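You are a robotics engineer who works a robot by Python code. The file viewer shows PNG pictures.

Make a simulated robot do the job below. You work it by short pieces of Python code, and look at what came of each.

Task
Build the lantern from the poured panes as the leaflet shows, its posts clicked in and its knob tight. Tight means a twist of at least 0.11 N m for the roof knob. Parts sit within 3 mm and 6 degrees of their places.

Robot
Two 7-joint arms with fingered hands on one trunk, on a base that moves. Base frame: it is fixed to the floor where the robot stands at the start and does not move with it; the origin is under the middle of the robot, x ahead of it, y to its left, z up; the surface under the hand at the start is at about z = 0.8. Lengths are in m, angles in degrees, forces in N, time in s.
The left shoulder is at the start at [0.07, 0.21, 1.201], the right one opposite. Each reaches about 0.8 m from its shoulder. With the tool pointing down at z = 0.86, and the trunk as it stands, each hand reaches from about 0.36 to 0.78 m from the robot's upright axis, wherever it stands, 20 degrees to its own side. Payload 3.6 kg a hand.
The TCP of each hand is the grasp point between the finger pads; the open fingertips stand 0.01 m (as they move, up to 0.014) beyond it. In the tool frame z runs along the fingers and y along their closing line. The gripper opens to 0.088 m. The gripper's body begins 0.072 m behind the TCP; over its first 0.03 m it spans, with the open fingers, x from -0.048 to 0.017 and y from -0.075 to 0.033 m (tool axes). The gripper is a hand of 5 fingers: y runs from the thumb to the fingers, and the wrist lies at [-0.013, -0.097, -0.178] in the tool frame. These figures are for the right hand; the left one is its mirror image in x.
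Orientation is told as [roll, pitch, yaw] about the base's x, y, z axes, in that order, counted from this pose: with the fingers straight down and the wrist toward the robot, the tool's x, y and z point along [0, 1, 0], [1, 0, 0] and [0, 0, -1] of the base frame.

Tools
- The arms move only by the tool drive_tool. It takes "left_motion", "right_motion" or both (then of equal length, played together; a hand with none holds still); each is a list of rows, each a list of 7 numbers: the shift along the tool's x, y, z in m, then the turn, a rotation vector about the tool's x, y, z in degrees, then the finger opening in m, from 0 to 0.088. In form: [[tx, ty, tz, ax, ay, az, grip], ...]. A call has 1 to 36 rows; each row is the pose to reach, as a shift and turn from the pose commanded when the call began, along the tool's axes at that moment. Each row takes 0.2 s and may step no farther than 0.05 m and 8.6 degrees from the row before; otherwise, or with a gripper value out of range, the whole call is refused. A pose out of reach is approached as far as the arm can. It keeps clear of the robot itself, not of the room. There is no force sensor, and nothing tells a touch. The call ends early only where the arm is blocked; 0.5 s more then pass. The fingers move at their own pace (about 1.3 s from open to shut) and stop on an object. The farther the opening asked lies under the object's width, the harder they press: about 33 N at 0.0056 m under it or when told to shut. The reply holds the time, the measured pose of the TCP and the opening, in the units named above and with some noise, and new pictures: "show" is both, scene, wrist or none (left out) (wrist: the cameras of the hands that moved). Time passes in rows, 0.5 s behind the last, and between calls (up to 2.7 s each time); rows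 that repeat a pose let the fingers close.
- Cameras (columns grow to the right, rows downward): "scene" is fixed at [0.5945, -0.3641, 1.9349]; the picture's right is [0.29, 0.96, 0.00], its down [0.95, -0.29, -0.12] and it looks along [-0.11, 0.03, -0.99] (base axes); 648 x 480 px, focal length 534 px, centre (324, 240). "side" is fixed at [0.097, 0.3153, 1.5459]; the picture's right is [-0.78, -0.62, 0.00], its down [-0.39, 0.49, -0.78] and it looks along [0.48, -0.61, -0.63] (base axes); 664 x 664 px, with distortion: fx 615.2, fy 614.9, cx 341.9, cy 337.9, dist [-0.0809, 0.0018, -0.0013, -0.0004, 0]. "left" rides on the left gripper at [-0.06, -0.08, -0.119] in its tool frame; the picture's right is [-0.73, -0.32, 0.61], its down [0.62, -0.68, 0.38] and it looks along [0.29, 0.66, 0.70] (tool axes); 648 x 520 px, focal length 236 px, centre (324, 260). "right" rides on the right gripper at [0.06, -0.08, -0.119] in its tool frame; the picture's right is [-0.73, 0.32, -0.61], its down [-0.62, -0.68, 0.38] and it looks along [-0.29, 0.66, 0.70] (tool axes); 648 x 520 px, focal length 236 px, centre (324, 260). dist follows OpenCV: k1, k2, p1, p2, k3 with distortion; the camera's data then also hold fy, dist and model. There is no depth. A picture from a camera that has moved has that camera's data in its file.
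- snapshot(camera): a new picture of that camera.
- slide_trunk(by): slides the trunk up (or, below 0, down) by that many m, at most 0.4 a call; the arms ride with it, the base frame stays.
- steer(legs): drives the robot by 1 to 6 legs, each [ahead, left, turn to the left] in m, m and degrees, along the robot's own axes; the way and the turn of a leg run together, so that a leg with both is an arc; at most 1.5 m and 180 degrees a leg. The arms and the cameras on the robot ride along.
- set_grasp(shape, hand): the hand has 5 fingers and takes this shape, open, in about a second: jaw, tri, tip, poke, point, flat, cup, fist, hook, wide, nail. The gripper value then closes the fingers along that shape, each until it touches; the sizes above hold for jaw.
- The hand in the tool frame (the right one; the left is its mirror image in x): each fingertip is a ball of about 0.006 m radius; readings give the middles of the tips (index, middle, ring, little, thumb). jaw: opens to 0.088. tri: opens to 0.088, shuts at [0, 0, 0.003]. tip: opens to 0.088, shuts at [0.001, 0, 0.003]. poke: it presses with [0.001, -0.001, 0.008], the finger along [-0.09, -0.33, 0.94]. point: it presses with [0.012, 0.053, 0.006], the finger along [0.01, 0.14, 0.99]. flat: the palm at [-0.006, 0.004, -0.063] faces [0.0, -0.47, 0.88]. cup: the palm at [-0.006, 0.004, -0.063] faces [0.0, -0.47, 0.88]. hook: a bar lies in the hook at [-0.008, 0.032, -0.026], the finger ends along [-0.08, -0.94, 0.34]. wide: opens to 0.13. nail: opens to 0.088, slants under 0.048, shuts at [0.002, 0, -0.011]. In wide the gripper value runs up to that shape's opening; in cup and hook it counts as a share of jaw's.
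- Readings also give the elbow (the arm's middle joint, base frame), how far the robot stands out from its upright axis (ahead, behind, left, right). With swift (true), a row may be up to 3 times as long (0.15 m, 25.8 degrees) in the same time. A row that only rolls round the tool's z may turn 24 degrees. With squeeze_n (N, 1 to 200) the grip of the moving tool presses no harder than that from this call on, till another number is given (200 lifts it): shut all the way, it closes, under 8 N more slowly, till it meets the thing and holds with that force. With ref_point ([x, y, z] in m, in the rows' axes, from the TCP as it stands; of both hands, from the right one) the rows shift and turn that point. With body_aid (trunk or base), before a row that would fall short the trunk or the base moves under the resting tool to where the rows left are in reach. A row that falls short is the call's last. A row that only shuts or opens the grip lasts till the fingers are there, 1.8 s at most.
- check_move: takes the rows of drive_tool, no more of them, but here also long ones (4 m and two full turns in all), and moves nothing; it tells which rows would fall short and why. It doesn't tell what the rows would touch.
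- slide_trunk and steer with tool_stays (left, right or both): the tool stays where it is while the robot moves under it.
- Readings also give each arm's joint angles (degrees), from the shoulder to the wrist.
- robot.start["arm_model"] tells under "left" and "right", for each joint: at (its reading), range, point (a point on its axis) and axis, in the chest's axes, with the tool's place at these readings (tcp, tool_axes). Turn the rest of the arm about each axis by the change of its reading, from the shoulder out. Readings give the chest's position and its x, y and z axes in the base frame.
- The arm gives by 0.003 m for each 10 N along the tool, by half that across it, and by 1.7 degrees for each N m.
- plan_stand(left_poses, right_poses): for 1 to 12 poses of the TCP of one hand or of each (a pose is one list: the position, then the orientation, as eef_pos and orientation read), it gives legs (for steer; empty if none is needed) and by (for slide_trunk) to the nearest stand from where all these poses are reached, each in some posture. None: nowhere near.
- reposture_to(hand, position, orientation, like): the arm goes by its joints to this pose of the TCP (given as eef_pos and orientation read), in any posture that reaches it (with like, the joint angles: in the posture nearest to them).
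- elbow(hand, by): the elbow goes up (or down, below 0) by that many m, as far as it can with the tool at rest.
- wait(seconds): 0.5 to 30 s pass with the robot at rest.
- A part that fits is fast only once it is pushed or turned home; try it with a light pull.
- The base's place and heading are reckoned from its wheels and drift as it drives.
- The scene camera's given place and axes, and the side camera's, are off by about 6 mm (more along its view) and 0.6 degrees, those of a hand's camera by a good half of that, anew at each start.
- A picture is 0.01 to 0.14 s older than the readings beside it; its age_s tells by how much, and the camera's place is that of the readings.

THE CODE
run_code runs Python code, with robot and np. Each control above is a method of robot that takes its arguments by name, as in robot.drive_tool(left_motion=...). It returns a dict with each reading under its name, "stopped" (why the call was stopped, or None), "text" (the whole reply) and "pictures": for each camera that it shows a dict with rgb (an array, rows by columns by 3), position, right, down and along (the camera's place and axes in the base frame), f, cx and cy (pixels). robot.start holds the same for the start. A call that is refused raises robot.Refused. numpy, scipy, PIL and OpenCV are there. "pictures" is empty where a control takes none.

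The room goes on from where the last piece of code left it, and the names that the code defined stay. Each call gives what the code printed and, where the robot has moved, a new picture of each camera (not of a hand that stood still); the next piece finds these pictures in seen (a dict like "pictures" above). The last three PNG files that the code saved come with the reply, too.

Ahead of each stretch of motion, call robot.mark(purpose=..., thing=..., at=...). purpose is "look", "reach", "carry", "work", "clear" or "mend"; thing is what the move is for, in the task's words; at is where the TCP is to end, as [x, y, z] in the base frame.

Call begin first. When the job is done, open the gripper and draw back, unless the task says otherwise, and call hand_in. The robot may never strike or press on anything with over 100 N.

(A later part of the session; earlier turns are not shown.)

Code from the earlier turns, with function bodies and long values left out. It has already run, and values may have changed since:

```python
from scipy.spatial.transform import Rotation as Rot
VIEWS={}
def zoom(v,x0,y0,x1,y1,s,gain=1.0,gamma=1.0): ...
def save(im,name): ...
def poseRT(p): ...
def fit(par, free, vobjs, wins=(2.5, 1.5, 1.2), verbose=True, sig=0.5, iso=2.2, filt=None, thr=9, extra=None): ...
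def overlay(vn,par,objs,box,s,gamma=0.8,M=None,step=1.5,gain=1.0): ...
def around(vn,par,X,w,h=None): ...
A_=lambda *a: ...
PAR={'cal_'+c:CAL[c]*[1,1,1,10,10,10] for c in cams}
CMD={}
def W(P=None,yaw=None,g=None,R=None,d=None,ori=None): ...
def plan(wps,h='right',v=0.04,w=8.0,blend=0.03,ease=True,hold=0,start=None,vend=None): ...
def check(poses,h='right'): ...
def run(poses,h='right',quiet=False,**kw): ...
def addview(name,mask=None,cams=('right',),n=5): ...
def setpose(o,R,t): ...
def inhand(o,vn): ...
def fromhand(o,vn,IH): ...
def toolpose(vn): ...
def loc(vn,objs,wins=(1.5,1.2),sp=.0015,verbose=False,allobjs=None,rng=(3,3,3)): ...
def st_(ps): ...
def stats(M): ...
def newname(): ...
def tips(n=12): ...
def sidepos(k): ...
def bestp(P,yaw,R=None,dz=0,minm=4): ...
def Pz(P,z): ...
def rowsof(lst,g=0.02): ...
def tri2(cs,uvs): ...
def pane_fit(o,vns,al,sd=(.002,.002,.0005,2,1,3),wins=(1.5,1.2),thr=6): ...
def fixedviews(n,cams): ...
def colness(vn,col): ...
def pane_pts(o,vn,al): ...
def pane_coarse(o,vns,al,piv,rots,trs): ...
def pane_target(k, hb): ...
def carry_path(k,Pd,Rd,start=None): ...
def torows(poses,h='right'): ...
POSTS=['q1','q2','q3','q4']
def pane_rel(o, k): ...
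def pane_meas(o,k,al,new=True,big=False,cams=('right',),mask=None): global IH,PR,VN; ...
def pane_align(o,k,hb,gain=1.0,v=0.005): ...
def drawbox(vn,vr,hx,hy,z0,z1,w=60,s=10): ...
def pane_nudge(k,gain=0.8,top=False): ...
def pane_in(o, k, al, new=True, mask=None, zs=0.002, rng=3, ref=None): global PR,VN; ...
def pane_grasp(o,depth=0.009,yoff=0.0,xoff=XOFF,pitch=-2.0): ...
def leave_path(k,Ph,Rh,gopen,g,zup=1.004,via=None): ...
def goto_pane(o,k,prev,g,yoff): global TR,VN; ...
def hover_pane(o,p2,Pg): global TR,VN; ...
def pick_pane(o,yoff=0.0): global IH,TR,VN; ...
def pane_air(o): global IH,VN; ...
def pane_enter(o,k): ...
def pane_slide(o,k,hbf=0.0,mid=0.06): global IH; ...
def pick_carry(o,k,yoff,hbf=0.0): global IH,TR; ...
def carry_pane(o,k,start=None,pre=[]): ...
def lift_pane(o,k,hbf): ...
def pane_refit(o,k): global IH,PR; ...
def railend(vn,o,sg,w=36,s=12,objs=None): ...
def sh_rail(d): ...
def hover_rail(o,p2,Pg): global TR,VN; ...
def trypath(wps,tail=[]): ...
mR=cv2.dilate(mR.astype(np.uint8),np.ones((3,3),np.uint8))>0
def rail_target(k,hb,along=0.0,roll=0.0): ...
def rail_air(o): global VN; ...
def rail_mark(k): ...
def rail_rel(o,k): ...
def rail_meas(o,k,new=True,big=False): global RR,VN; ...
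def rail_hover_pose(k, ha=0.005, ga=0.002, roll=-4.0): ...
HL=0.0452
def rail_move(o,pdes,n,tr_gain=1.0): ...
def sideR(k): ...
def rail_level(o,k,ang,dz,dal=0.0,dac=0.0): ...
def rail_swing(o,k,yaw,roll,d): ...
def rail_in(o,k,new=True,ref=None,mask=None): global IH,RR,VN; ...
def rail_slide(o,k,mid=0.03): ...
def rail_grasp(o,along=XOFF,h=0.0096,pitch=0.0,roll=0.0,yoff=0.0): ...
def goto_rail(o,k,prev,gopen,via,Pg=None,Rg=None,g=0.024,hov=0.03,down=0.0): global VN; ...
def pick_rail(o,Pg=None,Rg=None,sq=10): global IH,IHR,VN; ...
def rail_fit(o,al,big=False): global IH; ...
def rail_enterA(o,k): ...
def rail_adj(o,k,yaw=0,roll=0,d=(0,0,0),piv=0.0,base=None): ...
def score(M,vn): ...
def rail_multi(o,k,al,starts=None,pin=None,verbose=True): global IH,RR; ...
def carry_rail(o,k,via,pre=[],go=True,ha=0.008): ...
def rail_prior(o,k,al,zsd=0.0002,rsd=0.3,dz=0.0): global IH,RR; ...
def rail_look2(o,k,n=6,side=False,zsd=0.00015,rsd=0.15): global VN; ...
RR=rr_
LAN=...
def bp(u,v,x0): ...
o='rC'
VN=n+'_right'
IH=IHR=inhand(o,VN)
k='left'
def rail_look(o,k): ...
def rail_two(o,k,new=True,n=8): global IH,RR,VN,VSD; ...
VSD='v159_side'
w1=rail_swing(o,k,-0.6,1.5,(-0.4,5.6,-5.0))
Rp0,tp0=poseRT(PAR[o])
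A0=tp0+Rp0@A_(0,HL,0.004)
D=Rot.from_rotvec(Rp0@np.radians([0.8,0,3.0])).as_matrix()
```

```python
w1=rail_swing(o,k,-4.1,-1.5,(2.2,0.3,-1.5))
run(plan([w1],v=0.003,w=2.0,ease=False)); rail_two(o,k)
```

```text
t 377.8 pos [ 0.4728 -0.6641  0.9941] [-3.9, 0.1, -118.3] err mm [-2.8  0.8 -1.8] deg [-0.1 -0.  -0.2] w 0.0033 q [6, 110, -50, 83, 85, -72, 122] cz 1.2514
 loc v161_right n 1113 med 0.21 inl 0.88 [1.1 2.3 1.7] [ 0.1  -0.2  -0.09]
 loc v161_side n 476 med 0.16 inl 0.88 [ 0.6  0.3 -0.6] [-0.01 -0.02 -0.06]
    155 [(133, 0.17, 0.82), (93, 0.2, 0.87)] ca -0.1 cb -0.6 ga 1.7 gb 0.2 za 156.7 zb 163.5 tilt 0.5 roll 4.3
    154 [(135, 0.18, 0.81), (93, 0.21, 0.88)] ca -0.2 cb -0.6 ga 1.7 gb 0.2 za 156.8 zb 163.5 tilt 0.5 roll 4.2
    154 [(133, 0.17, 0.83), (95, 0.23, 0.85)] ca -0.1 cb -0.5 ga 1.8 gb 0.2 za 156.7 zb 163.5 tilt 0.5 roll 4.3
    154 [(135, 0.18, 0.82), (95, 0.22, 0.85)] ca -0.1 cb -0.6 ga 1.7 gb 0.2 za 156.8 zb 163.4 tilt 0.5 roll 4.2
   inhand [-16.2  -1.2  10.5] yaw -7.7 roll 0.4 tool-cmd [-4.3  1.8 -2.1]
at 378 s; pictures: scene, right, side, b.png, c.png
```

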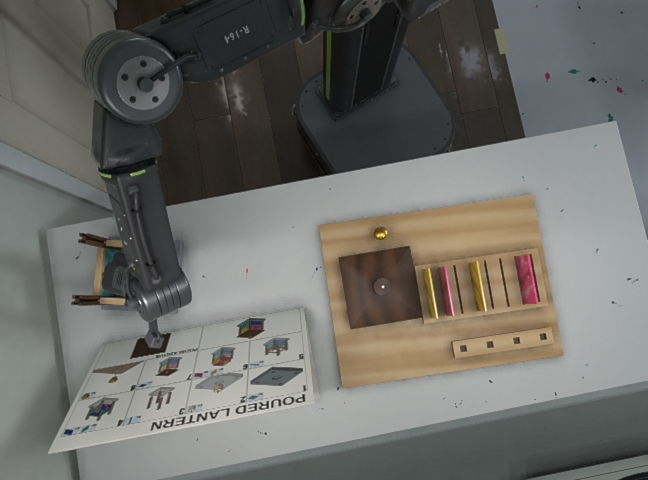

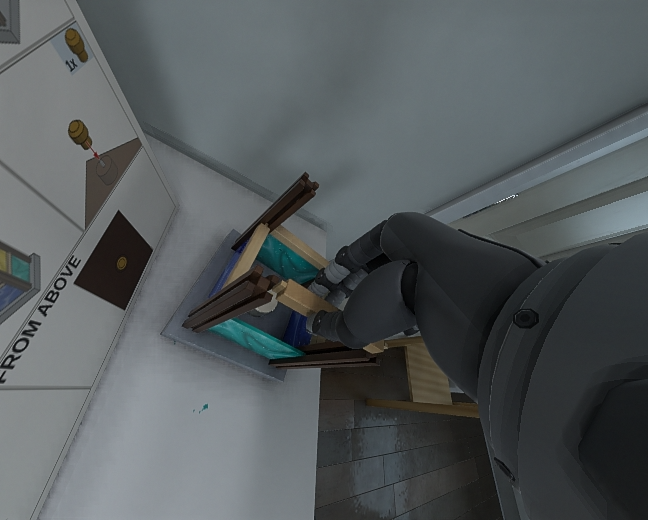

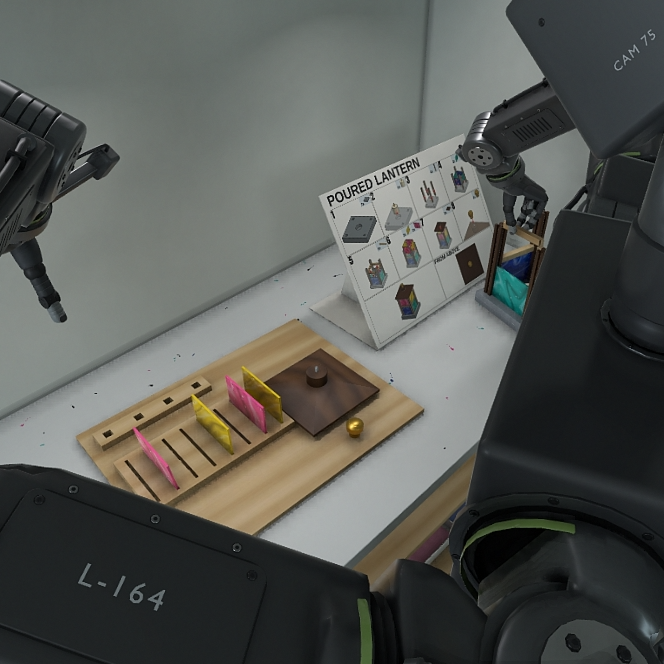

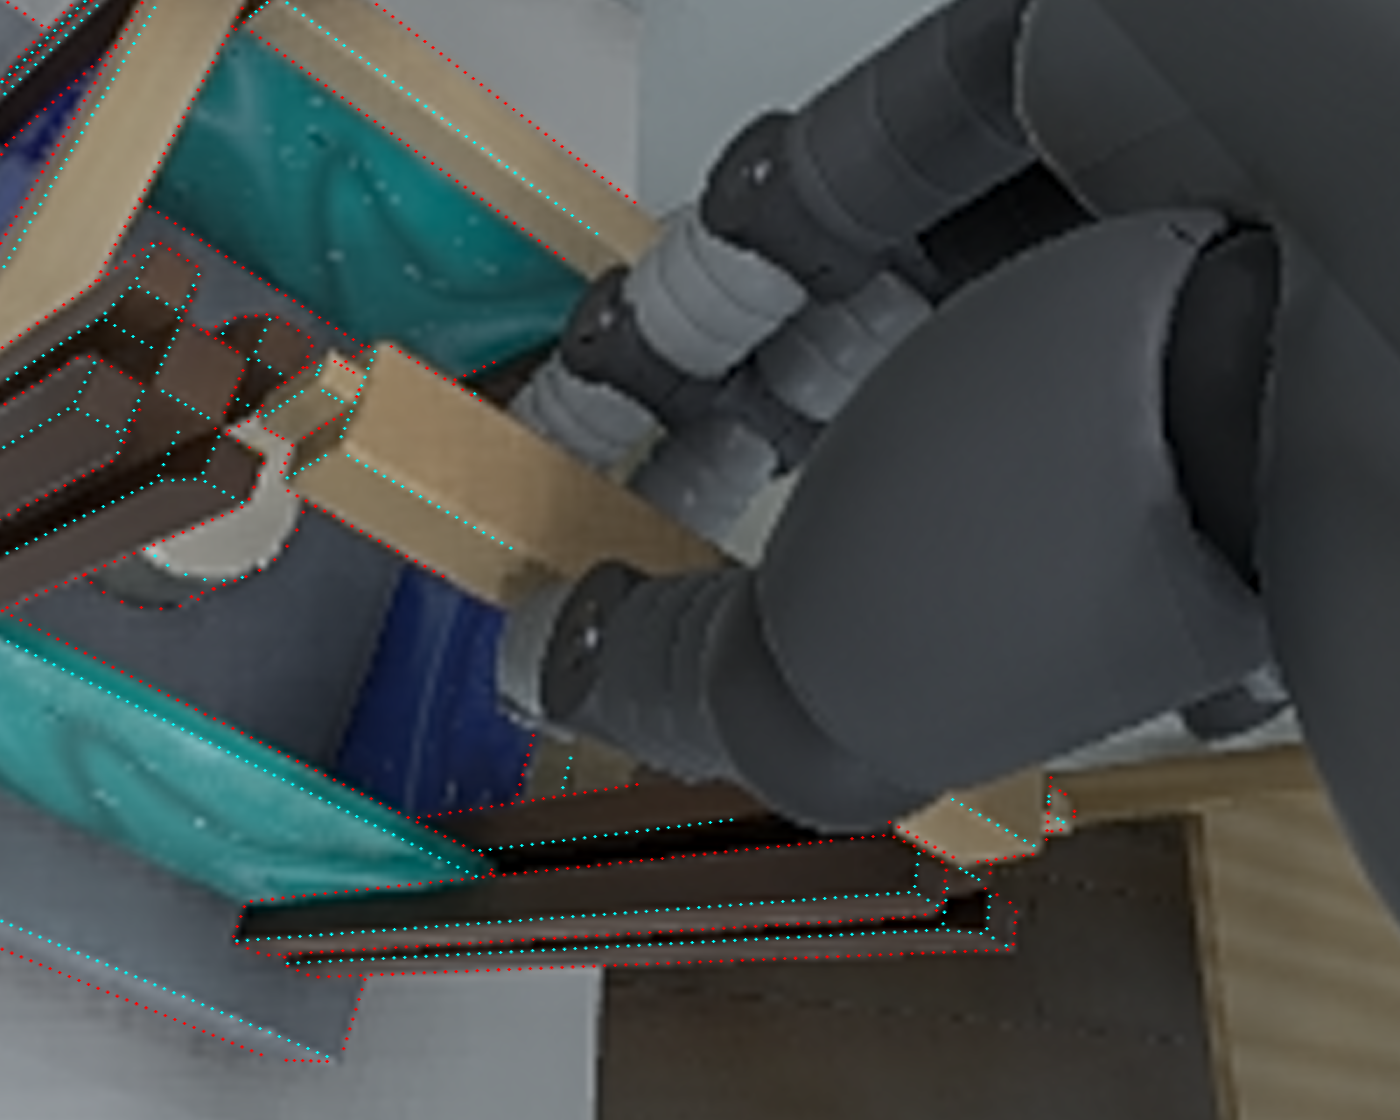

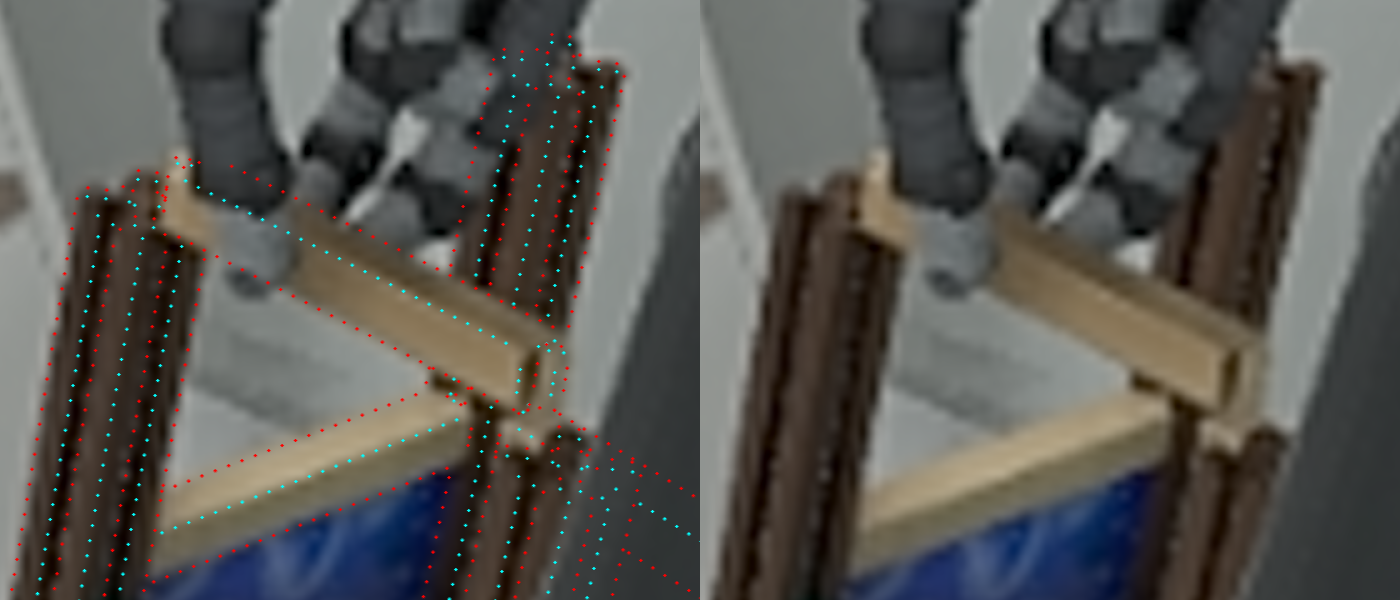

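```python
ps=plan([W(d=sideR(k)@A_(0.2,0.3,-3.0)*1e-3)],v=0.003,ease=False); ps+=plan([W(d=sideR(k)@A_(0.1,1.0,-1.0)*1e-3)],v=0.002,ease=False,start=st_(ps))
run(ps); rail_two(o,k)
```

```text
t 378.8 pos [ 0.4734 -0.6651  0.9904] [-3.8, 0.3, -118.4] err mm [-3.3  0.5 -1.5] deg [ 0.1 -0.2 -0.3] w 0.0034 q [1, 111, -47, 82, 87, -70, 121] cz 1.2515
 loc v162_right n 1122 med 0.21 inl 0.89 [1.8 1.8 0.7] [ 0.11 -0.24 -0.16]
 loc v162_side n 496 med 0.17 inl 0.91 [ 0.7  0.3 -0.2] [-0.01 -0.02 -0.04]
    157 [(135, 0.18, 0.84), (92, 0.21, 0.88)] ca 1.4 cb 0.6 ga 0.3 gb 1.6 za 154.2 zb 159.5 tilt 0.5 roll 3.4
    156 [(134, 0.19, 0.85), (90, 0.2, 0.89)] ca 1.4 cb 0.6 ga 0.3 gb 1.6 za 154.1 zb 159.5 tilt 0.5 roll 3.4
    156 [(134, 0.17, 0.83), (91, 0.21, 0.89)] ca 1.3 cb 0.6 ga 0.2 gb 1.6 za 154.3 zb 159.4 tilt 0.4 roll 3.3
    155 [(136, 0.2, 0.82), (92, 0.2, 0.89)] ca 1.3 cb 0.7 ga 0.2 gb 1.6 za 154.1 zb 159.6 tilt 0.6 roll 3.4
   inhand [-16.2  -1.4  10.8] yaw -7.5 roll -0.4 tool-cmd [-4.5  0.7 -1. ]
at 379 s; pictures: scene, right, side, b.png, c.png
```

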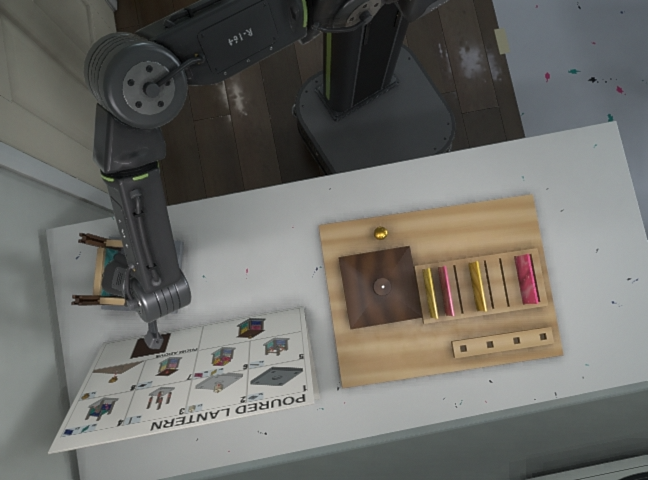

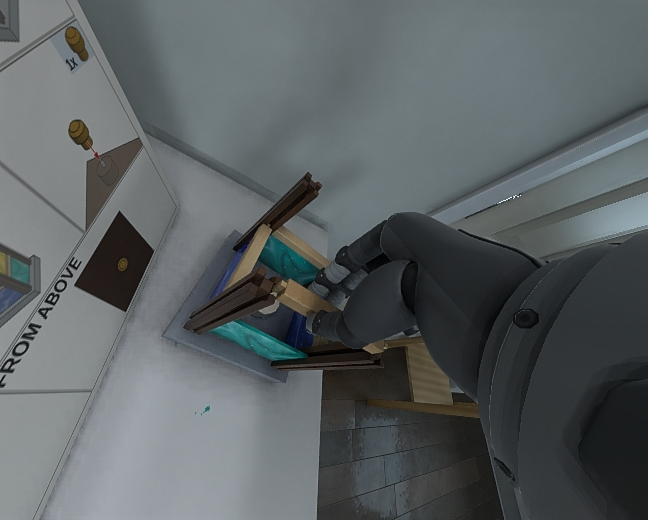

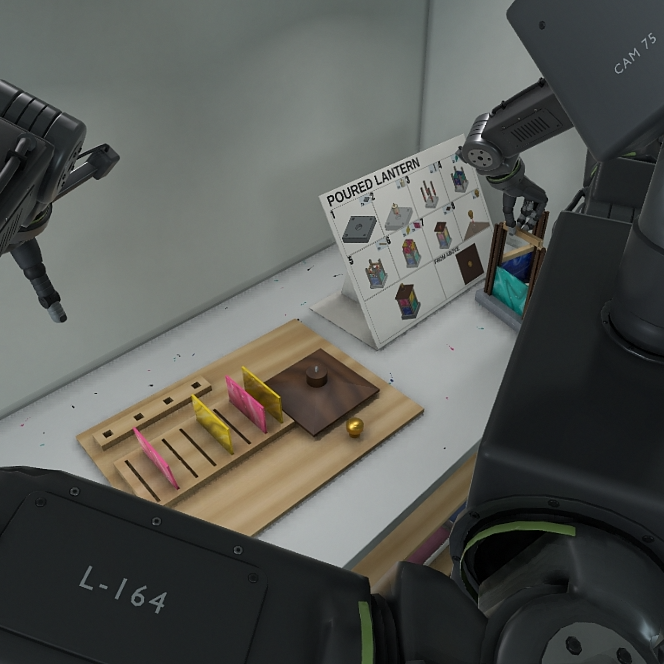

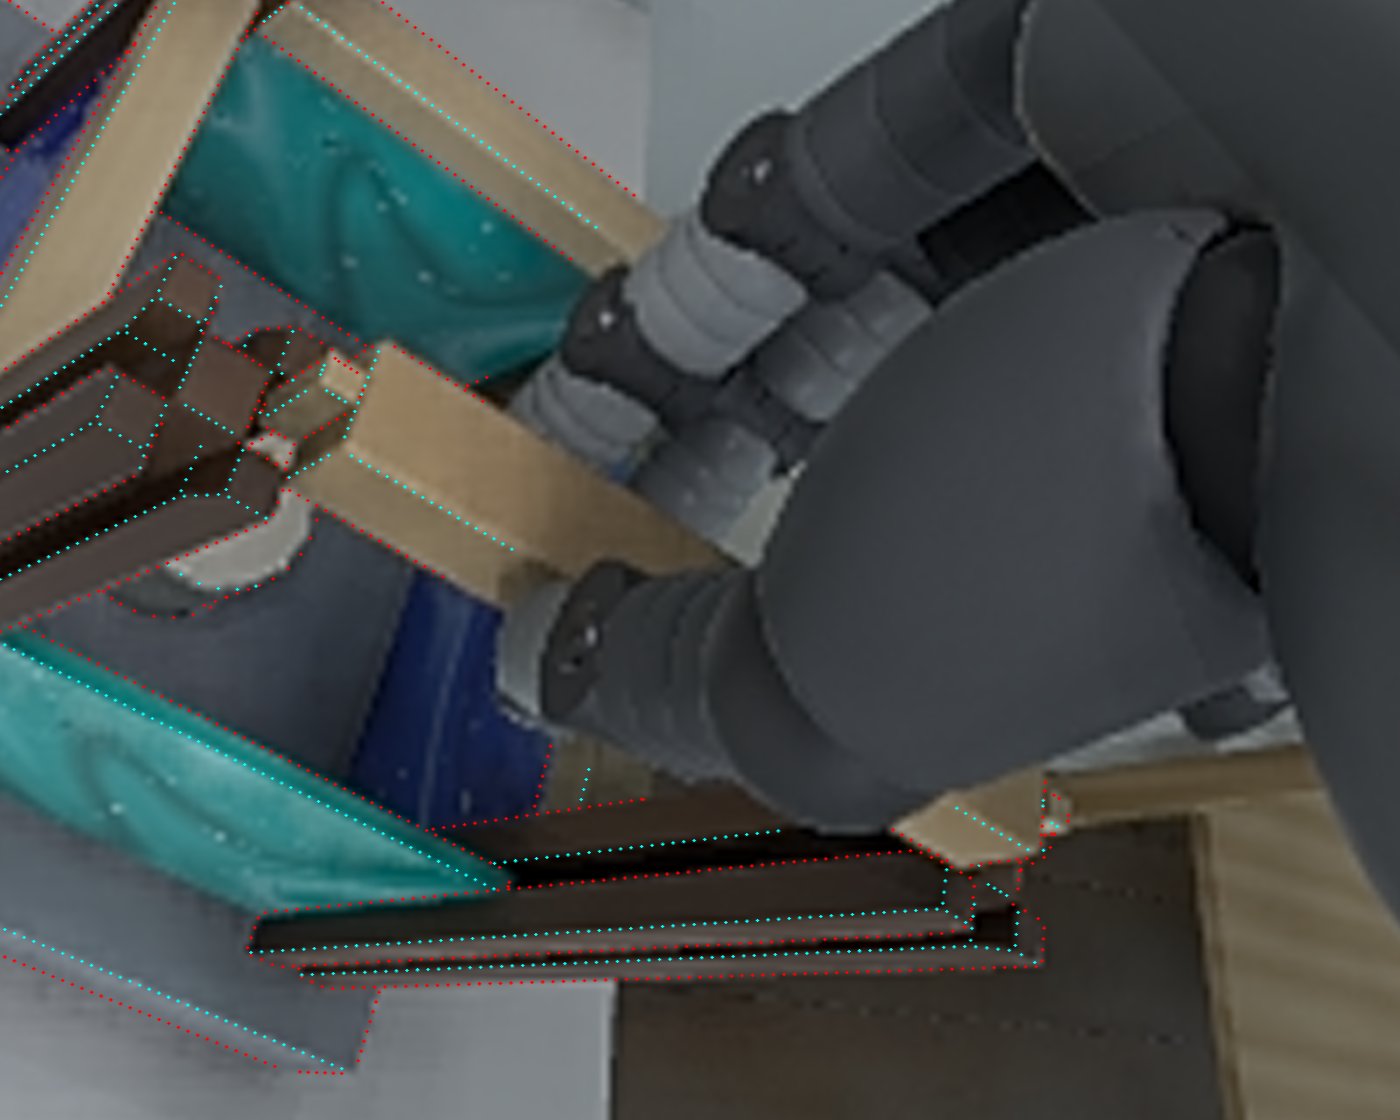

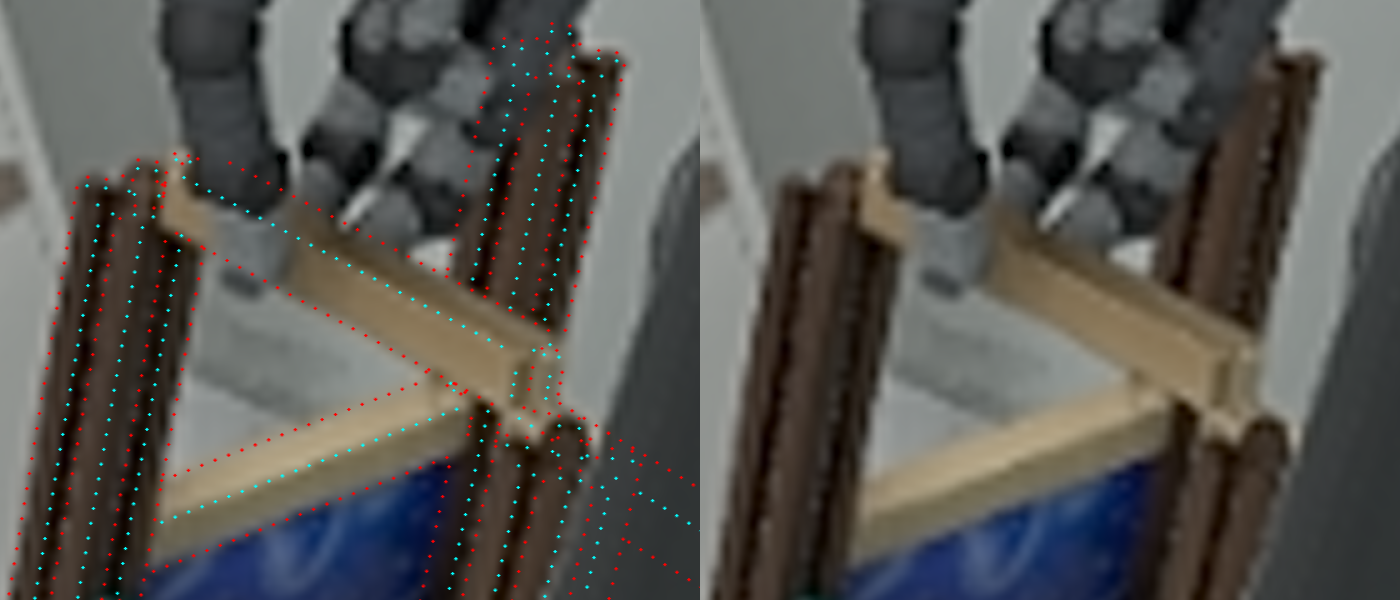

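```python
ps=plan([W(d=sideR(k)@A_(-0.7,-0.3,-1.5)*1e-3)],v=0.002,ease=False); ps+=plan([W(d=[0,0,-0.0075])],v=0.003,ease=False,start=st_(ps))
assert check(ps+plan([W(d=[0,0,-0.08])],start=st_(ps))).startswith('every')
run(ps); rail_two(o,k)
```

```text
t 380.3 pos [ 0.4746 -0.664   0.9831] [-3.8, 0.2, -118.4] err mm [-2.1  0.9  0.2] deg [-0.  -0.1 -0.3] w 0.0025 q [0, 109, -46, 81, 86, -70, 122] cz 1.2515
 loc v163_right n 1203 med 0.20 inl 0.89 [2.2 2.5 0.9] [ 0.1  -0.27 -0.14]
 loc v163_side n 520 med 0.18 inl 0.87 [ 1.   0.3 -0.4] [-0.01 -0.03 -0.04]
    78 [(91, 0.12, 0.75), (57, 0.43, 0.54)] ca 2.5 cb -4.1 ga 0.3 gb 1.9 za 143.8 zb 151.3 tilt 1.1 roll 4.7
    74 [(85, 0.16, 0.73), (70, 0.44, 0.57)] ca 1.3 cb -2.1 ga -0.5 gb 2.3 za 146.1 zb 147.4 tilt 0.6 roll 0.8
    66 [(88, 0.22, 0.75), (60, 0.5, 0.5)] ca 1.5 cb -0.4 ga -1.0 gb 2.7 za 145.4 zb 147.9 tilt 0.6 roll 1.6
    66 [(76, 0.23, 0.72), (64, 0.41, 0.64)] ca 1.1 cb -1.2 ga 0.7 gb 1.1 za 145.9 zb 150.5 tilt 0.5 roll 2.9
   inhand [-16.3  -2.1  11.1] yaw -3.8 roll 1.0 tool-cmd [-4.  1. -1.]
at 380 s; pictures: scene, right, side, b.png, c.png
```

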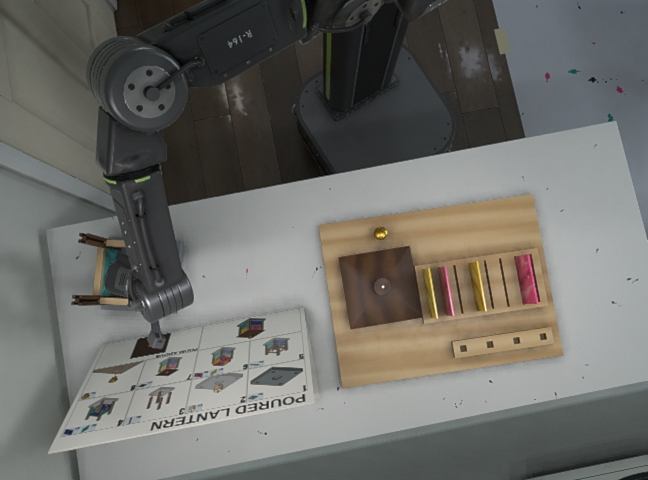

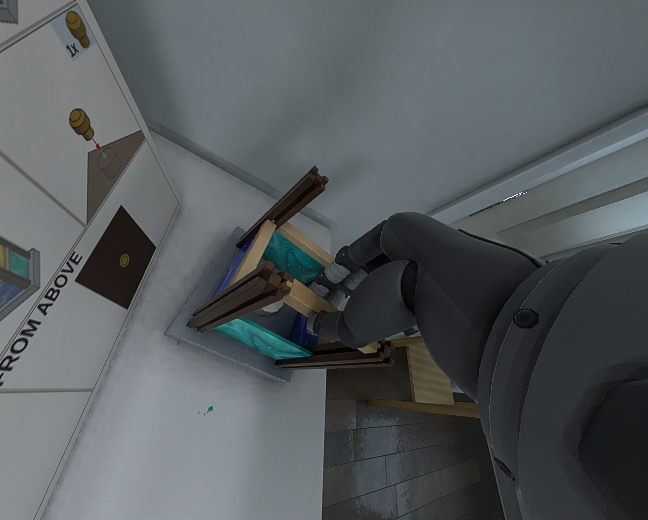

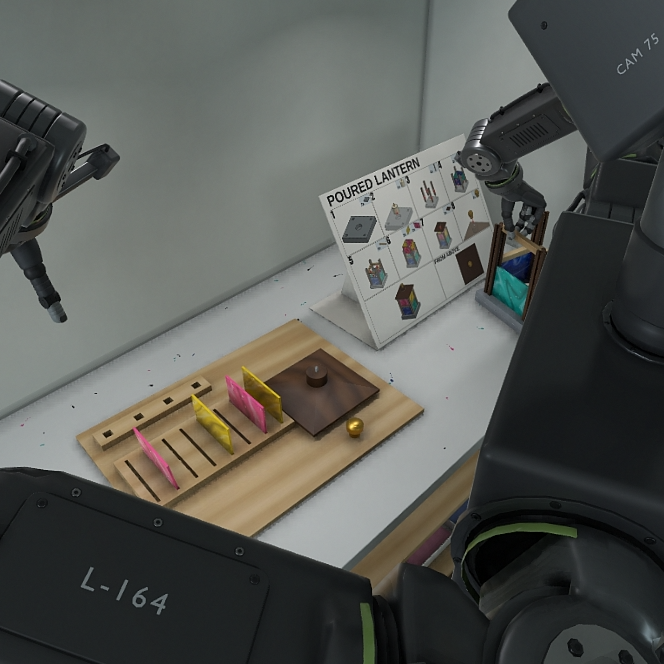

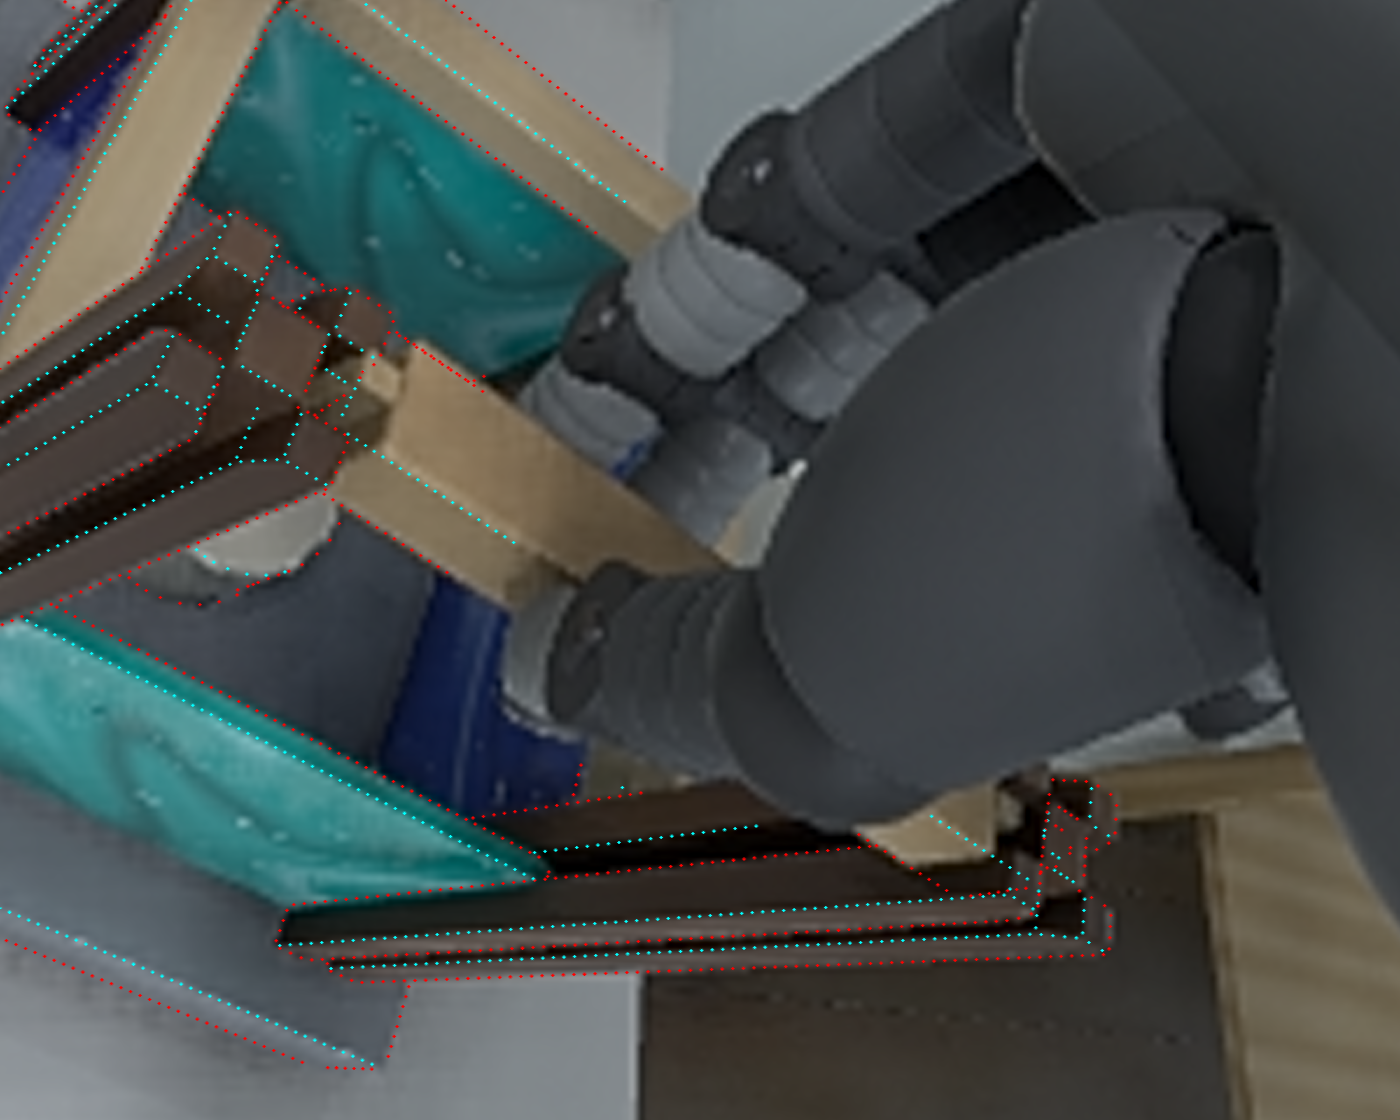

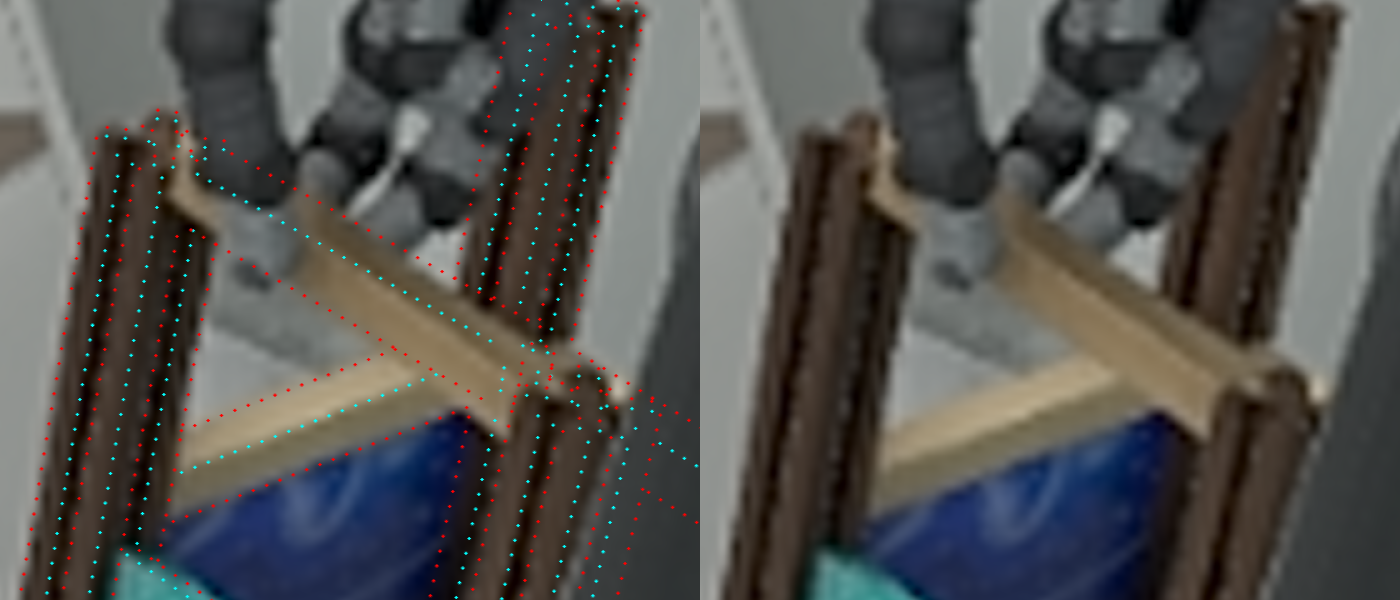

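```python
PAR[o]=rail_target(k,0.1465,0.0,3.5); rail_two(o,k,new=False); print(np.round(tips(6)*1000,1).tolist())
```

```text
126 [(118, 0.18, 0.79), (75, 0.2, 0.83)] ca -0.4 cb 0.3 ga -0.1 gb 2.0 za 149.5 zb 143.2 tilt 0.3 roll -4.0
    126 [(117, 0.17, 0.79), (76, 0.21, 0.82)] ca -0.4 cb 0.3 ga -0.0 gb 1.9 za 149.4 zb 143.2 tilt 0.3 roll -3.9
    126 [(117, 0.16, 0.79), (77, 0.21, 0.79)] ca -0.4 cb 0.3 ga -0.0 gb 1.9 za 149.4 zb 143.1 tilt 0.2 roll -4.0
    125 [(115, 0.16, 0.8), (76, 0.2, 0.78)] ca -0.4 cb 0.3 ga -0.0 gb 1.9 za 149.4 zb 143.1 tilt 0.2 roll -4.0
   inhand [-15.9  -1.3  12.3] yaw -8.5 roll -7.7 tool-cmd [-4.  1. -1.]
[[4.3, 5.5, 4.8], [-10.5, 7.4, 5.8], [-23.6, -2.5, -53.4], [-33.7, -4.5, -57.4], [-6.5, -12.5, 4.5]]
at 380 s; pictures: scene, side, b.png, c.png
```

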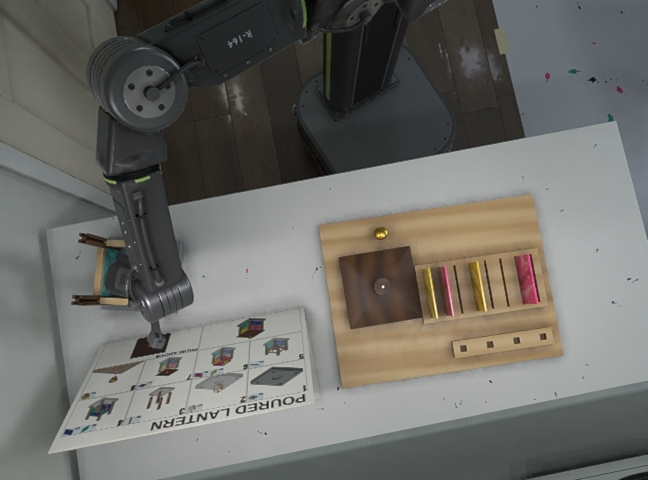

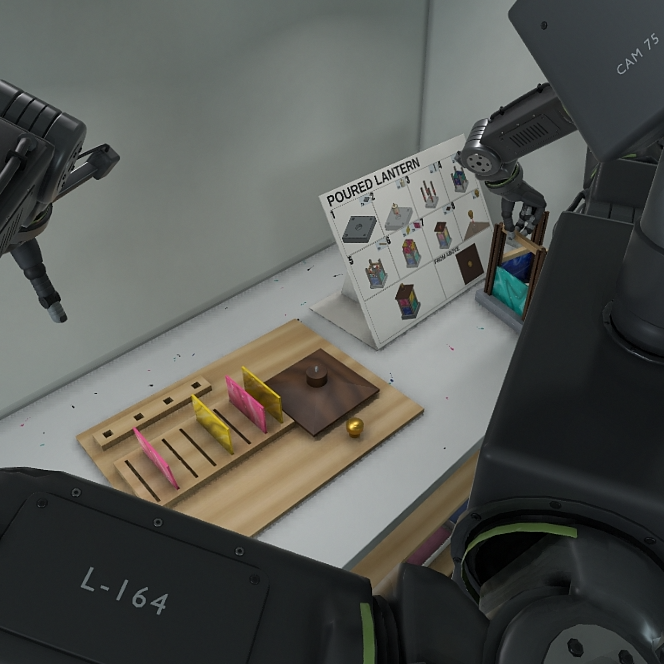

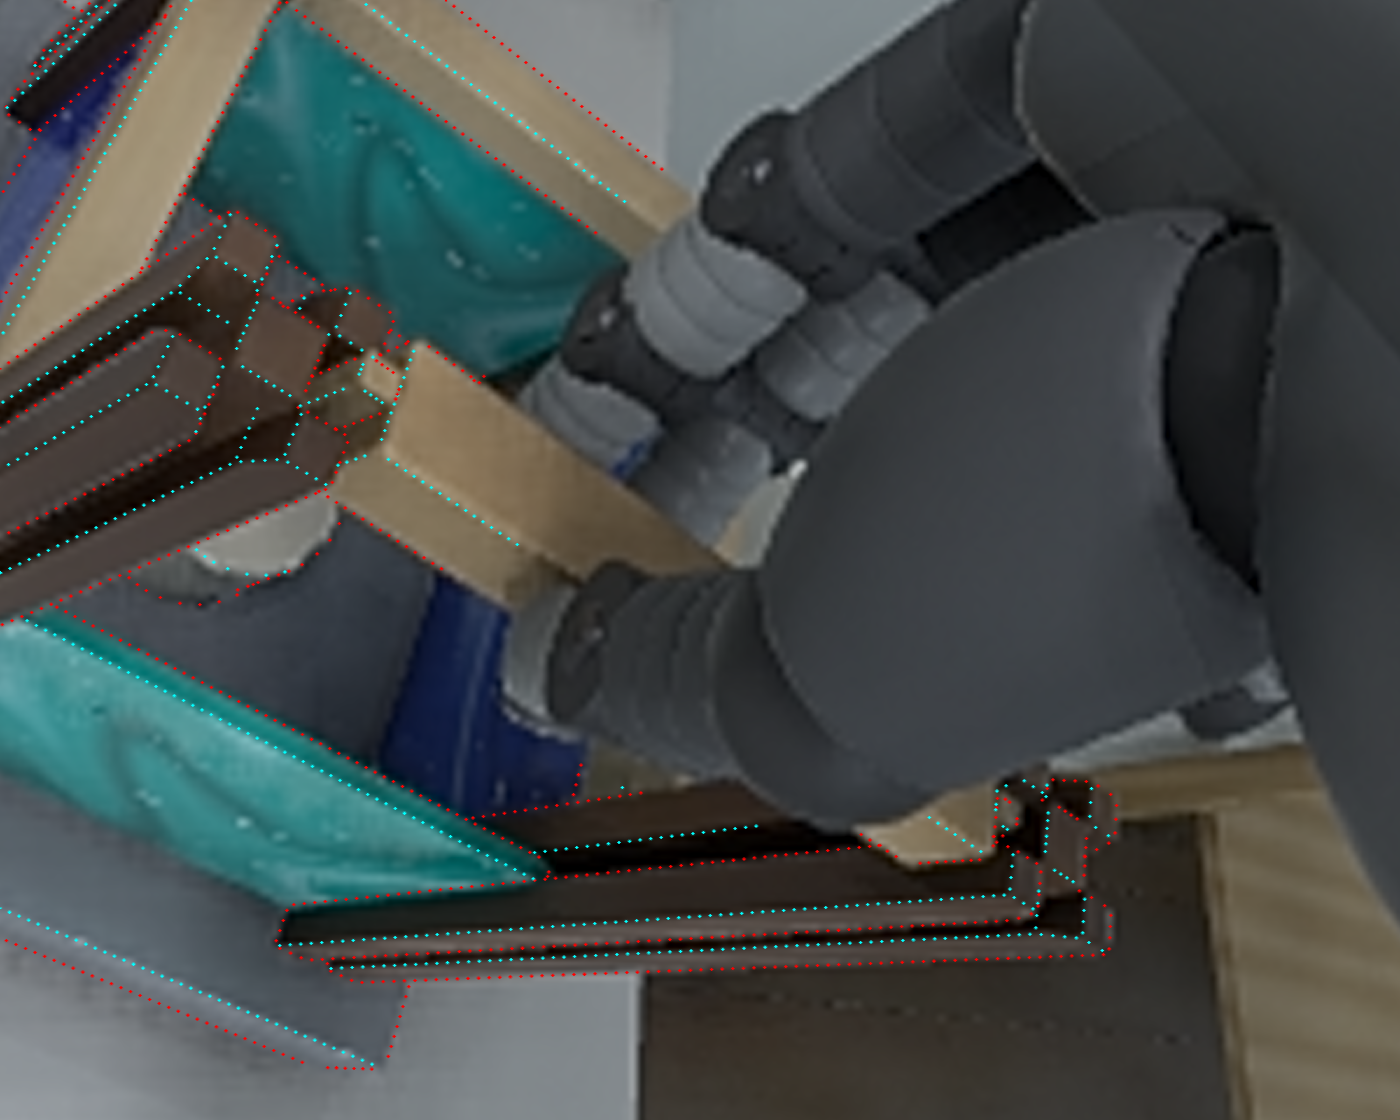

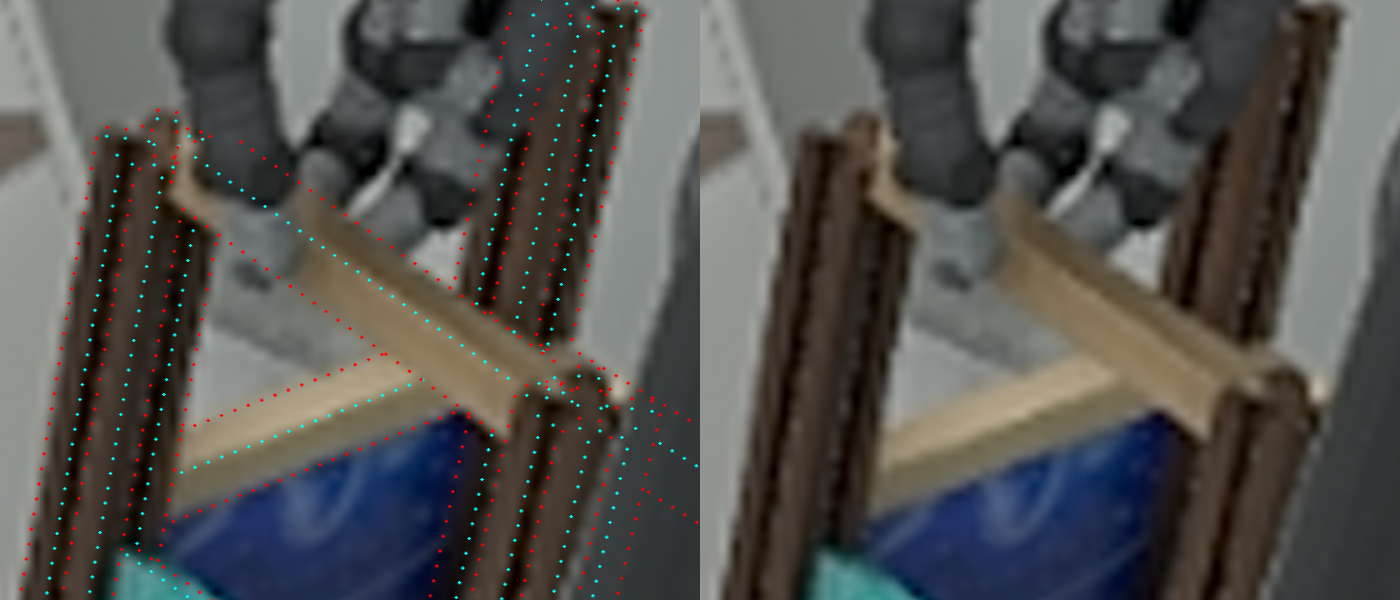

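```python
w1=rail_adj(o,k,roll=-2.0,d=(0,-1.4,-1.0),piv=0.014)
ps=plan([w1],v=0.002,w=2,ease=False); ps+=plan([W(d=[0,0,-0.022])],v=0.008,start=st_(ps),ease=False)
assert check(ps+plan([W(d=[0,0,-0.06])],start=st_(ps))).startswith('every')
run(ps); rail_two(o,k)
```

```text
t 381.5 pos [ 0.473  -0.6643  0.9599] [-5.7, -0.1, -118.4] err mm [-2.6  0.2  0.3] deg [-0.1 -0.2 -0.3] w 0.0024 q [-6, 106, -42, 78, 86, -70, 121] cz 1.2492
 loc v164_right n 1625 med 0.20 inl 0.85 [0.8 2.9 0.6] [ 0.14 -0.19 -0.19]
 loc v164_side n 477 med 0.18 inl 0.83 [ 0.8  0.4 -0.3] [-0.01 -0.03 -0.04]
    103 [(65, 0.2, 0.94), (68, 0.09, 0.88)] ca -0.7 cb -0.6 ga 0.0 gb 1.6 za 124.3 zb 123.1 tilt 2.1 roll -0.8
    103 [(66, 0.17, 0.94), (67, 0.09, 0.85)] ca -1.0 cb -0.5 ga 0.3 gb 1.4 za 124.6 zb 122.9 tilt 2.2 roll -1.1
    103 [(66, 0.18, 0.95), (67, 0.09, 0.85)] ca -0.9 cb -0.5 ga 0.3 gb 1.4 za 124.6 zb 122.9 tilt 2.2 roll -1.0
    103 [(65, 0.18, 0.92), (70, 0.1, 0.86)] ca -0.8 cb -0.6 ga 0.1 gb 1.5 za 124.4 zb 123.0 tilt 2.1 roll -0.8
   inhand [-15.5  -1.6  12. ] yaw -8.0 roll -6.1 tool-cmd [-3.   1.1 -1.3]
at 382 s; pictures: scene, right, side, b.png, c.png
```

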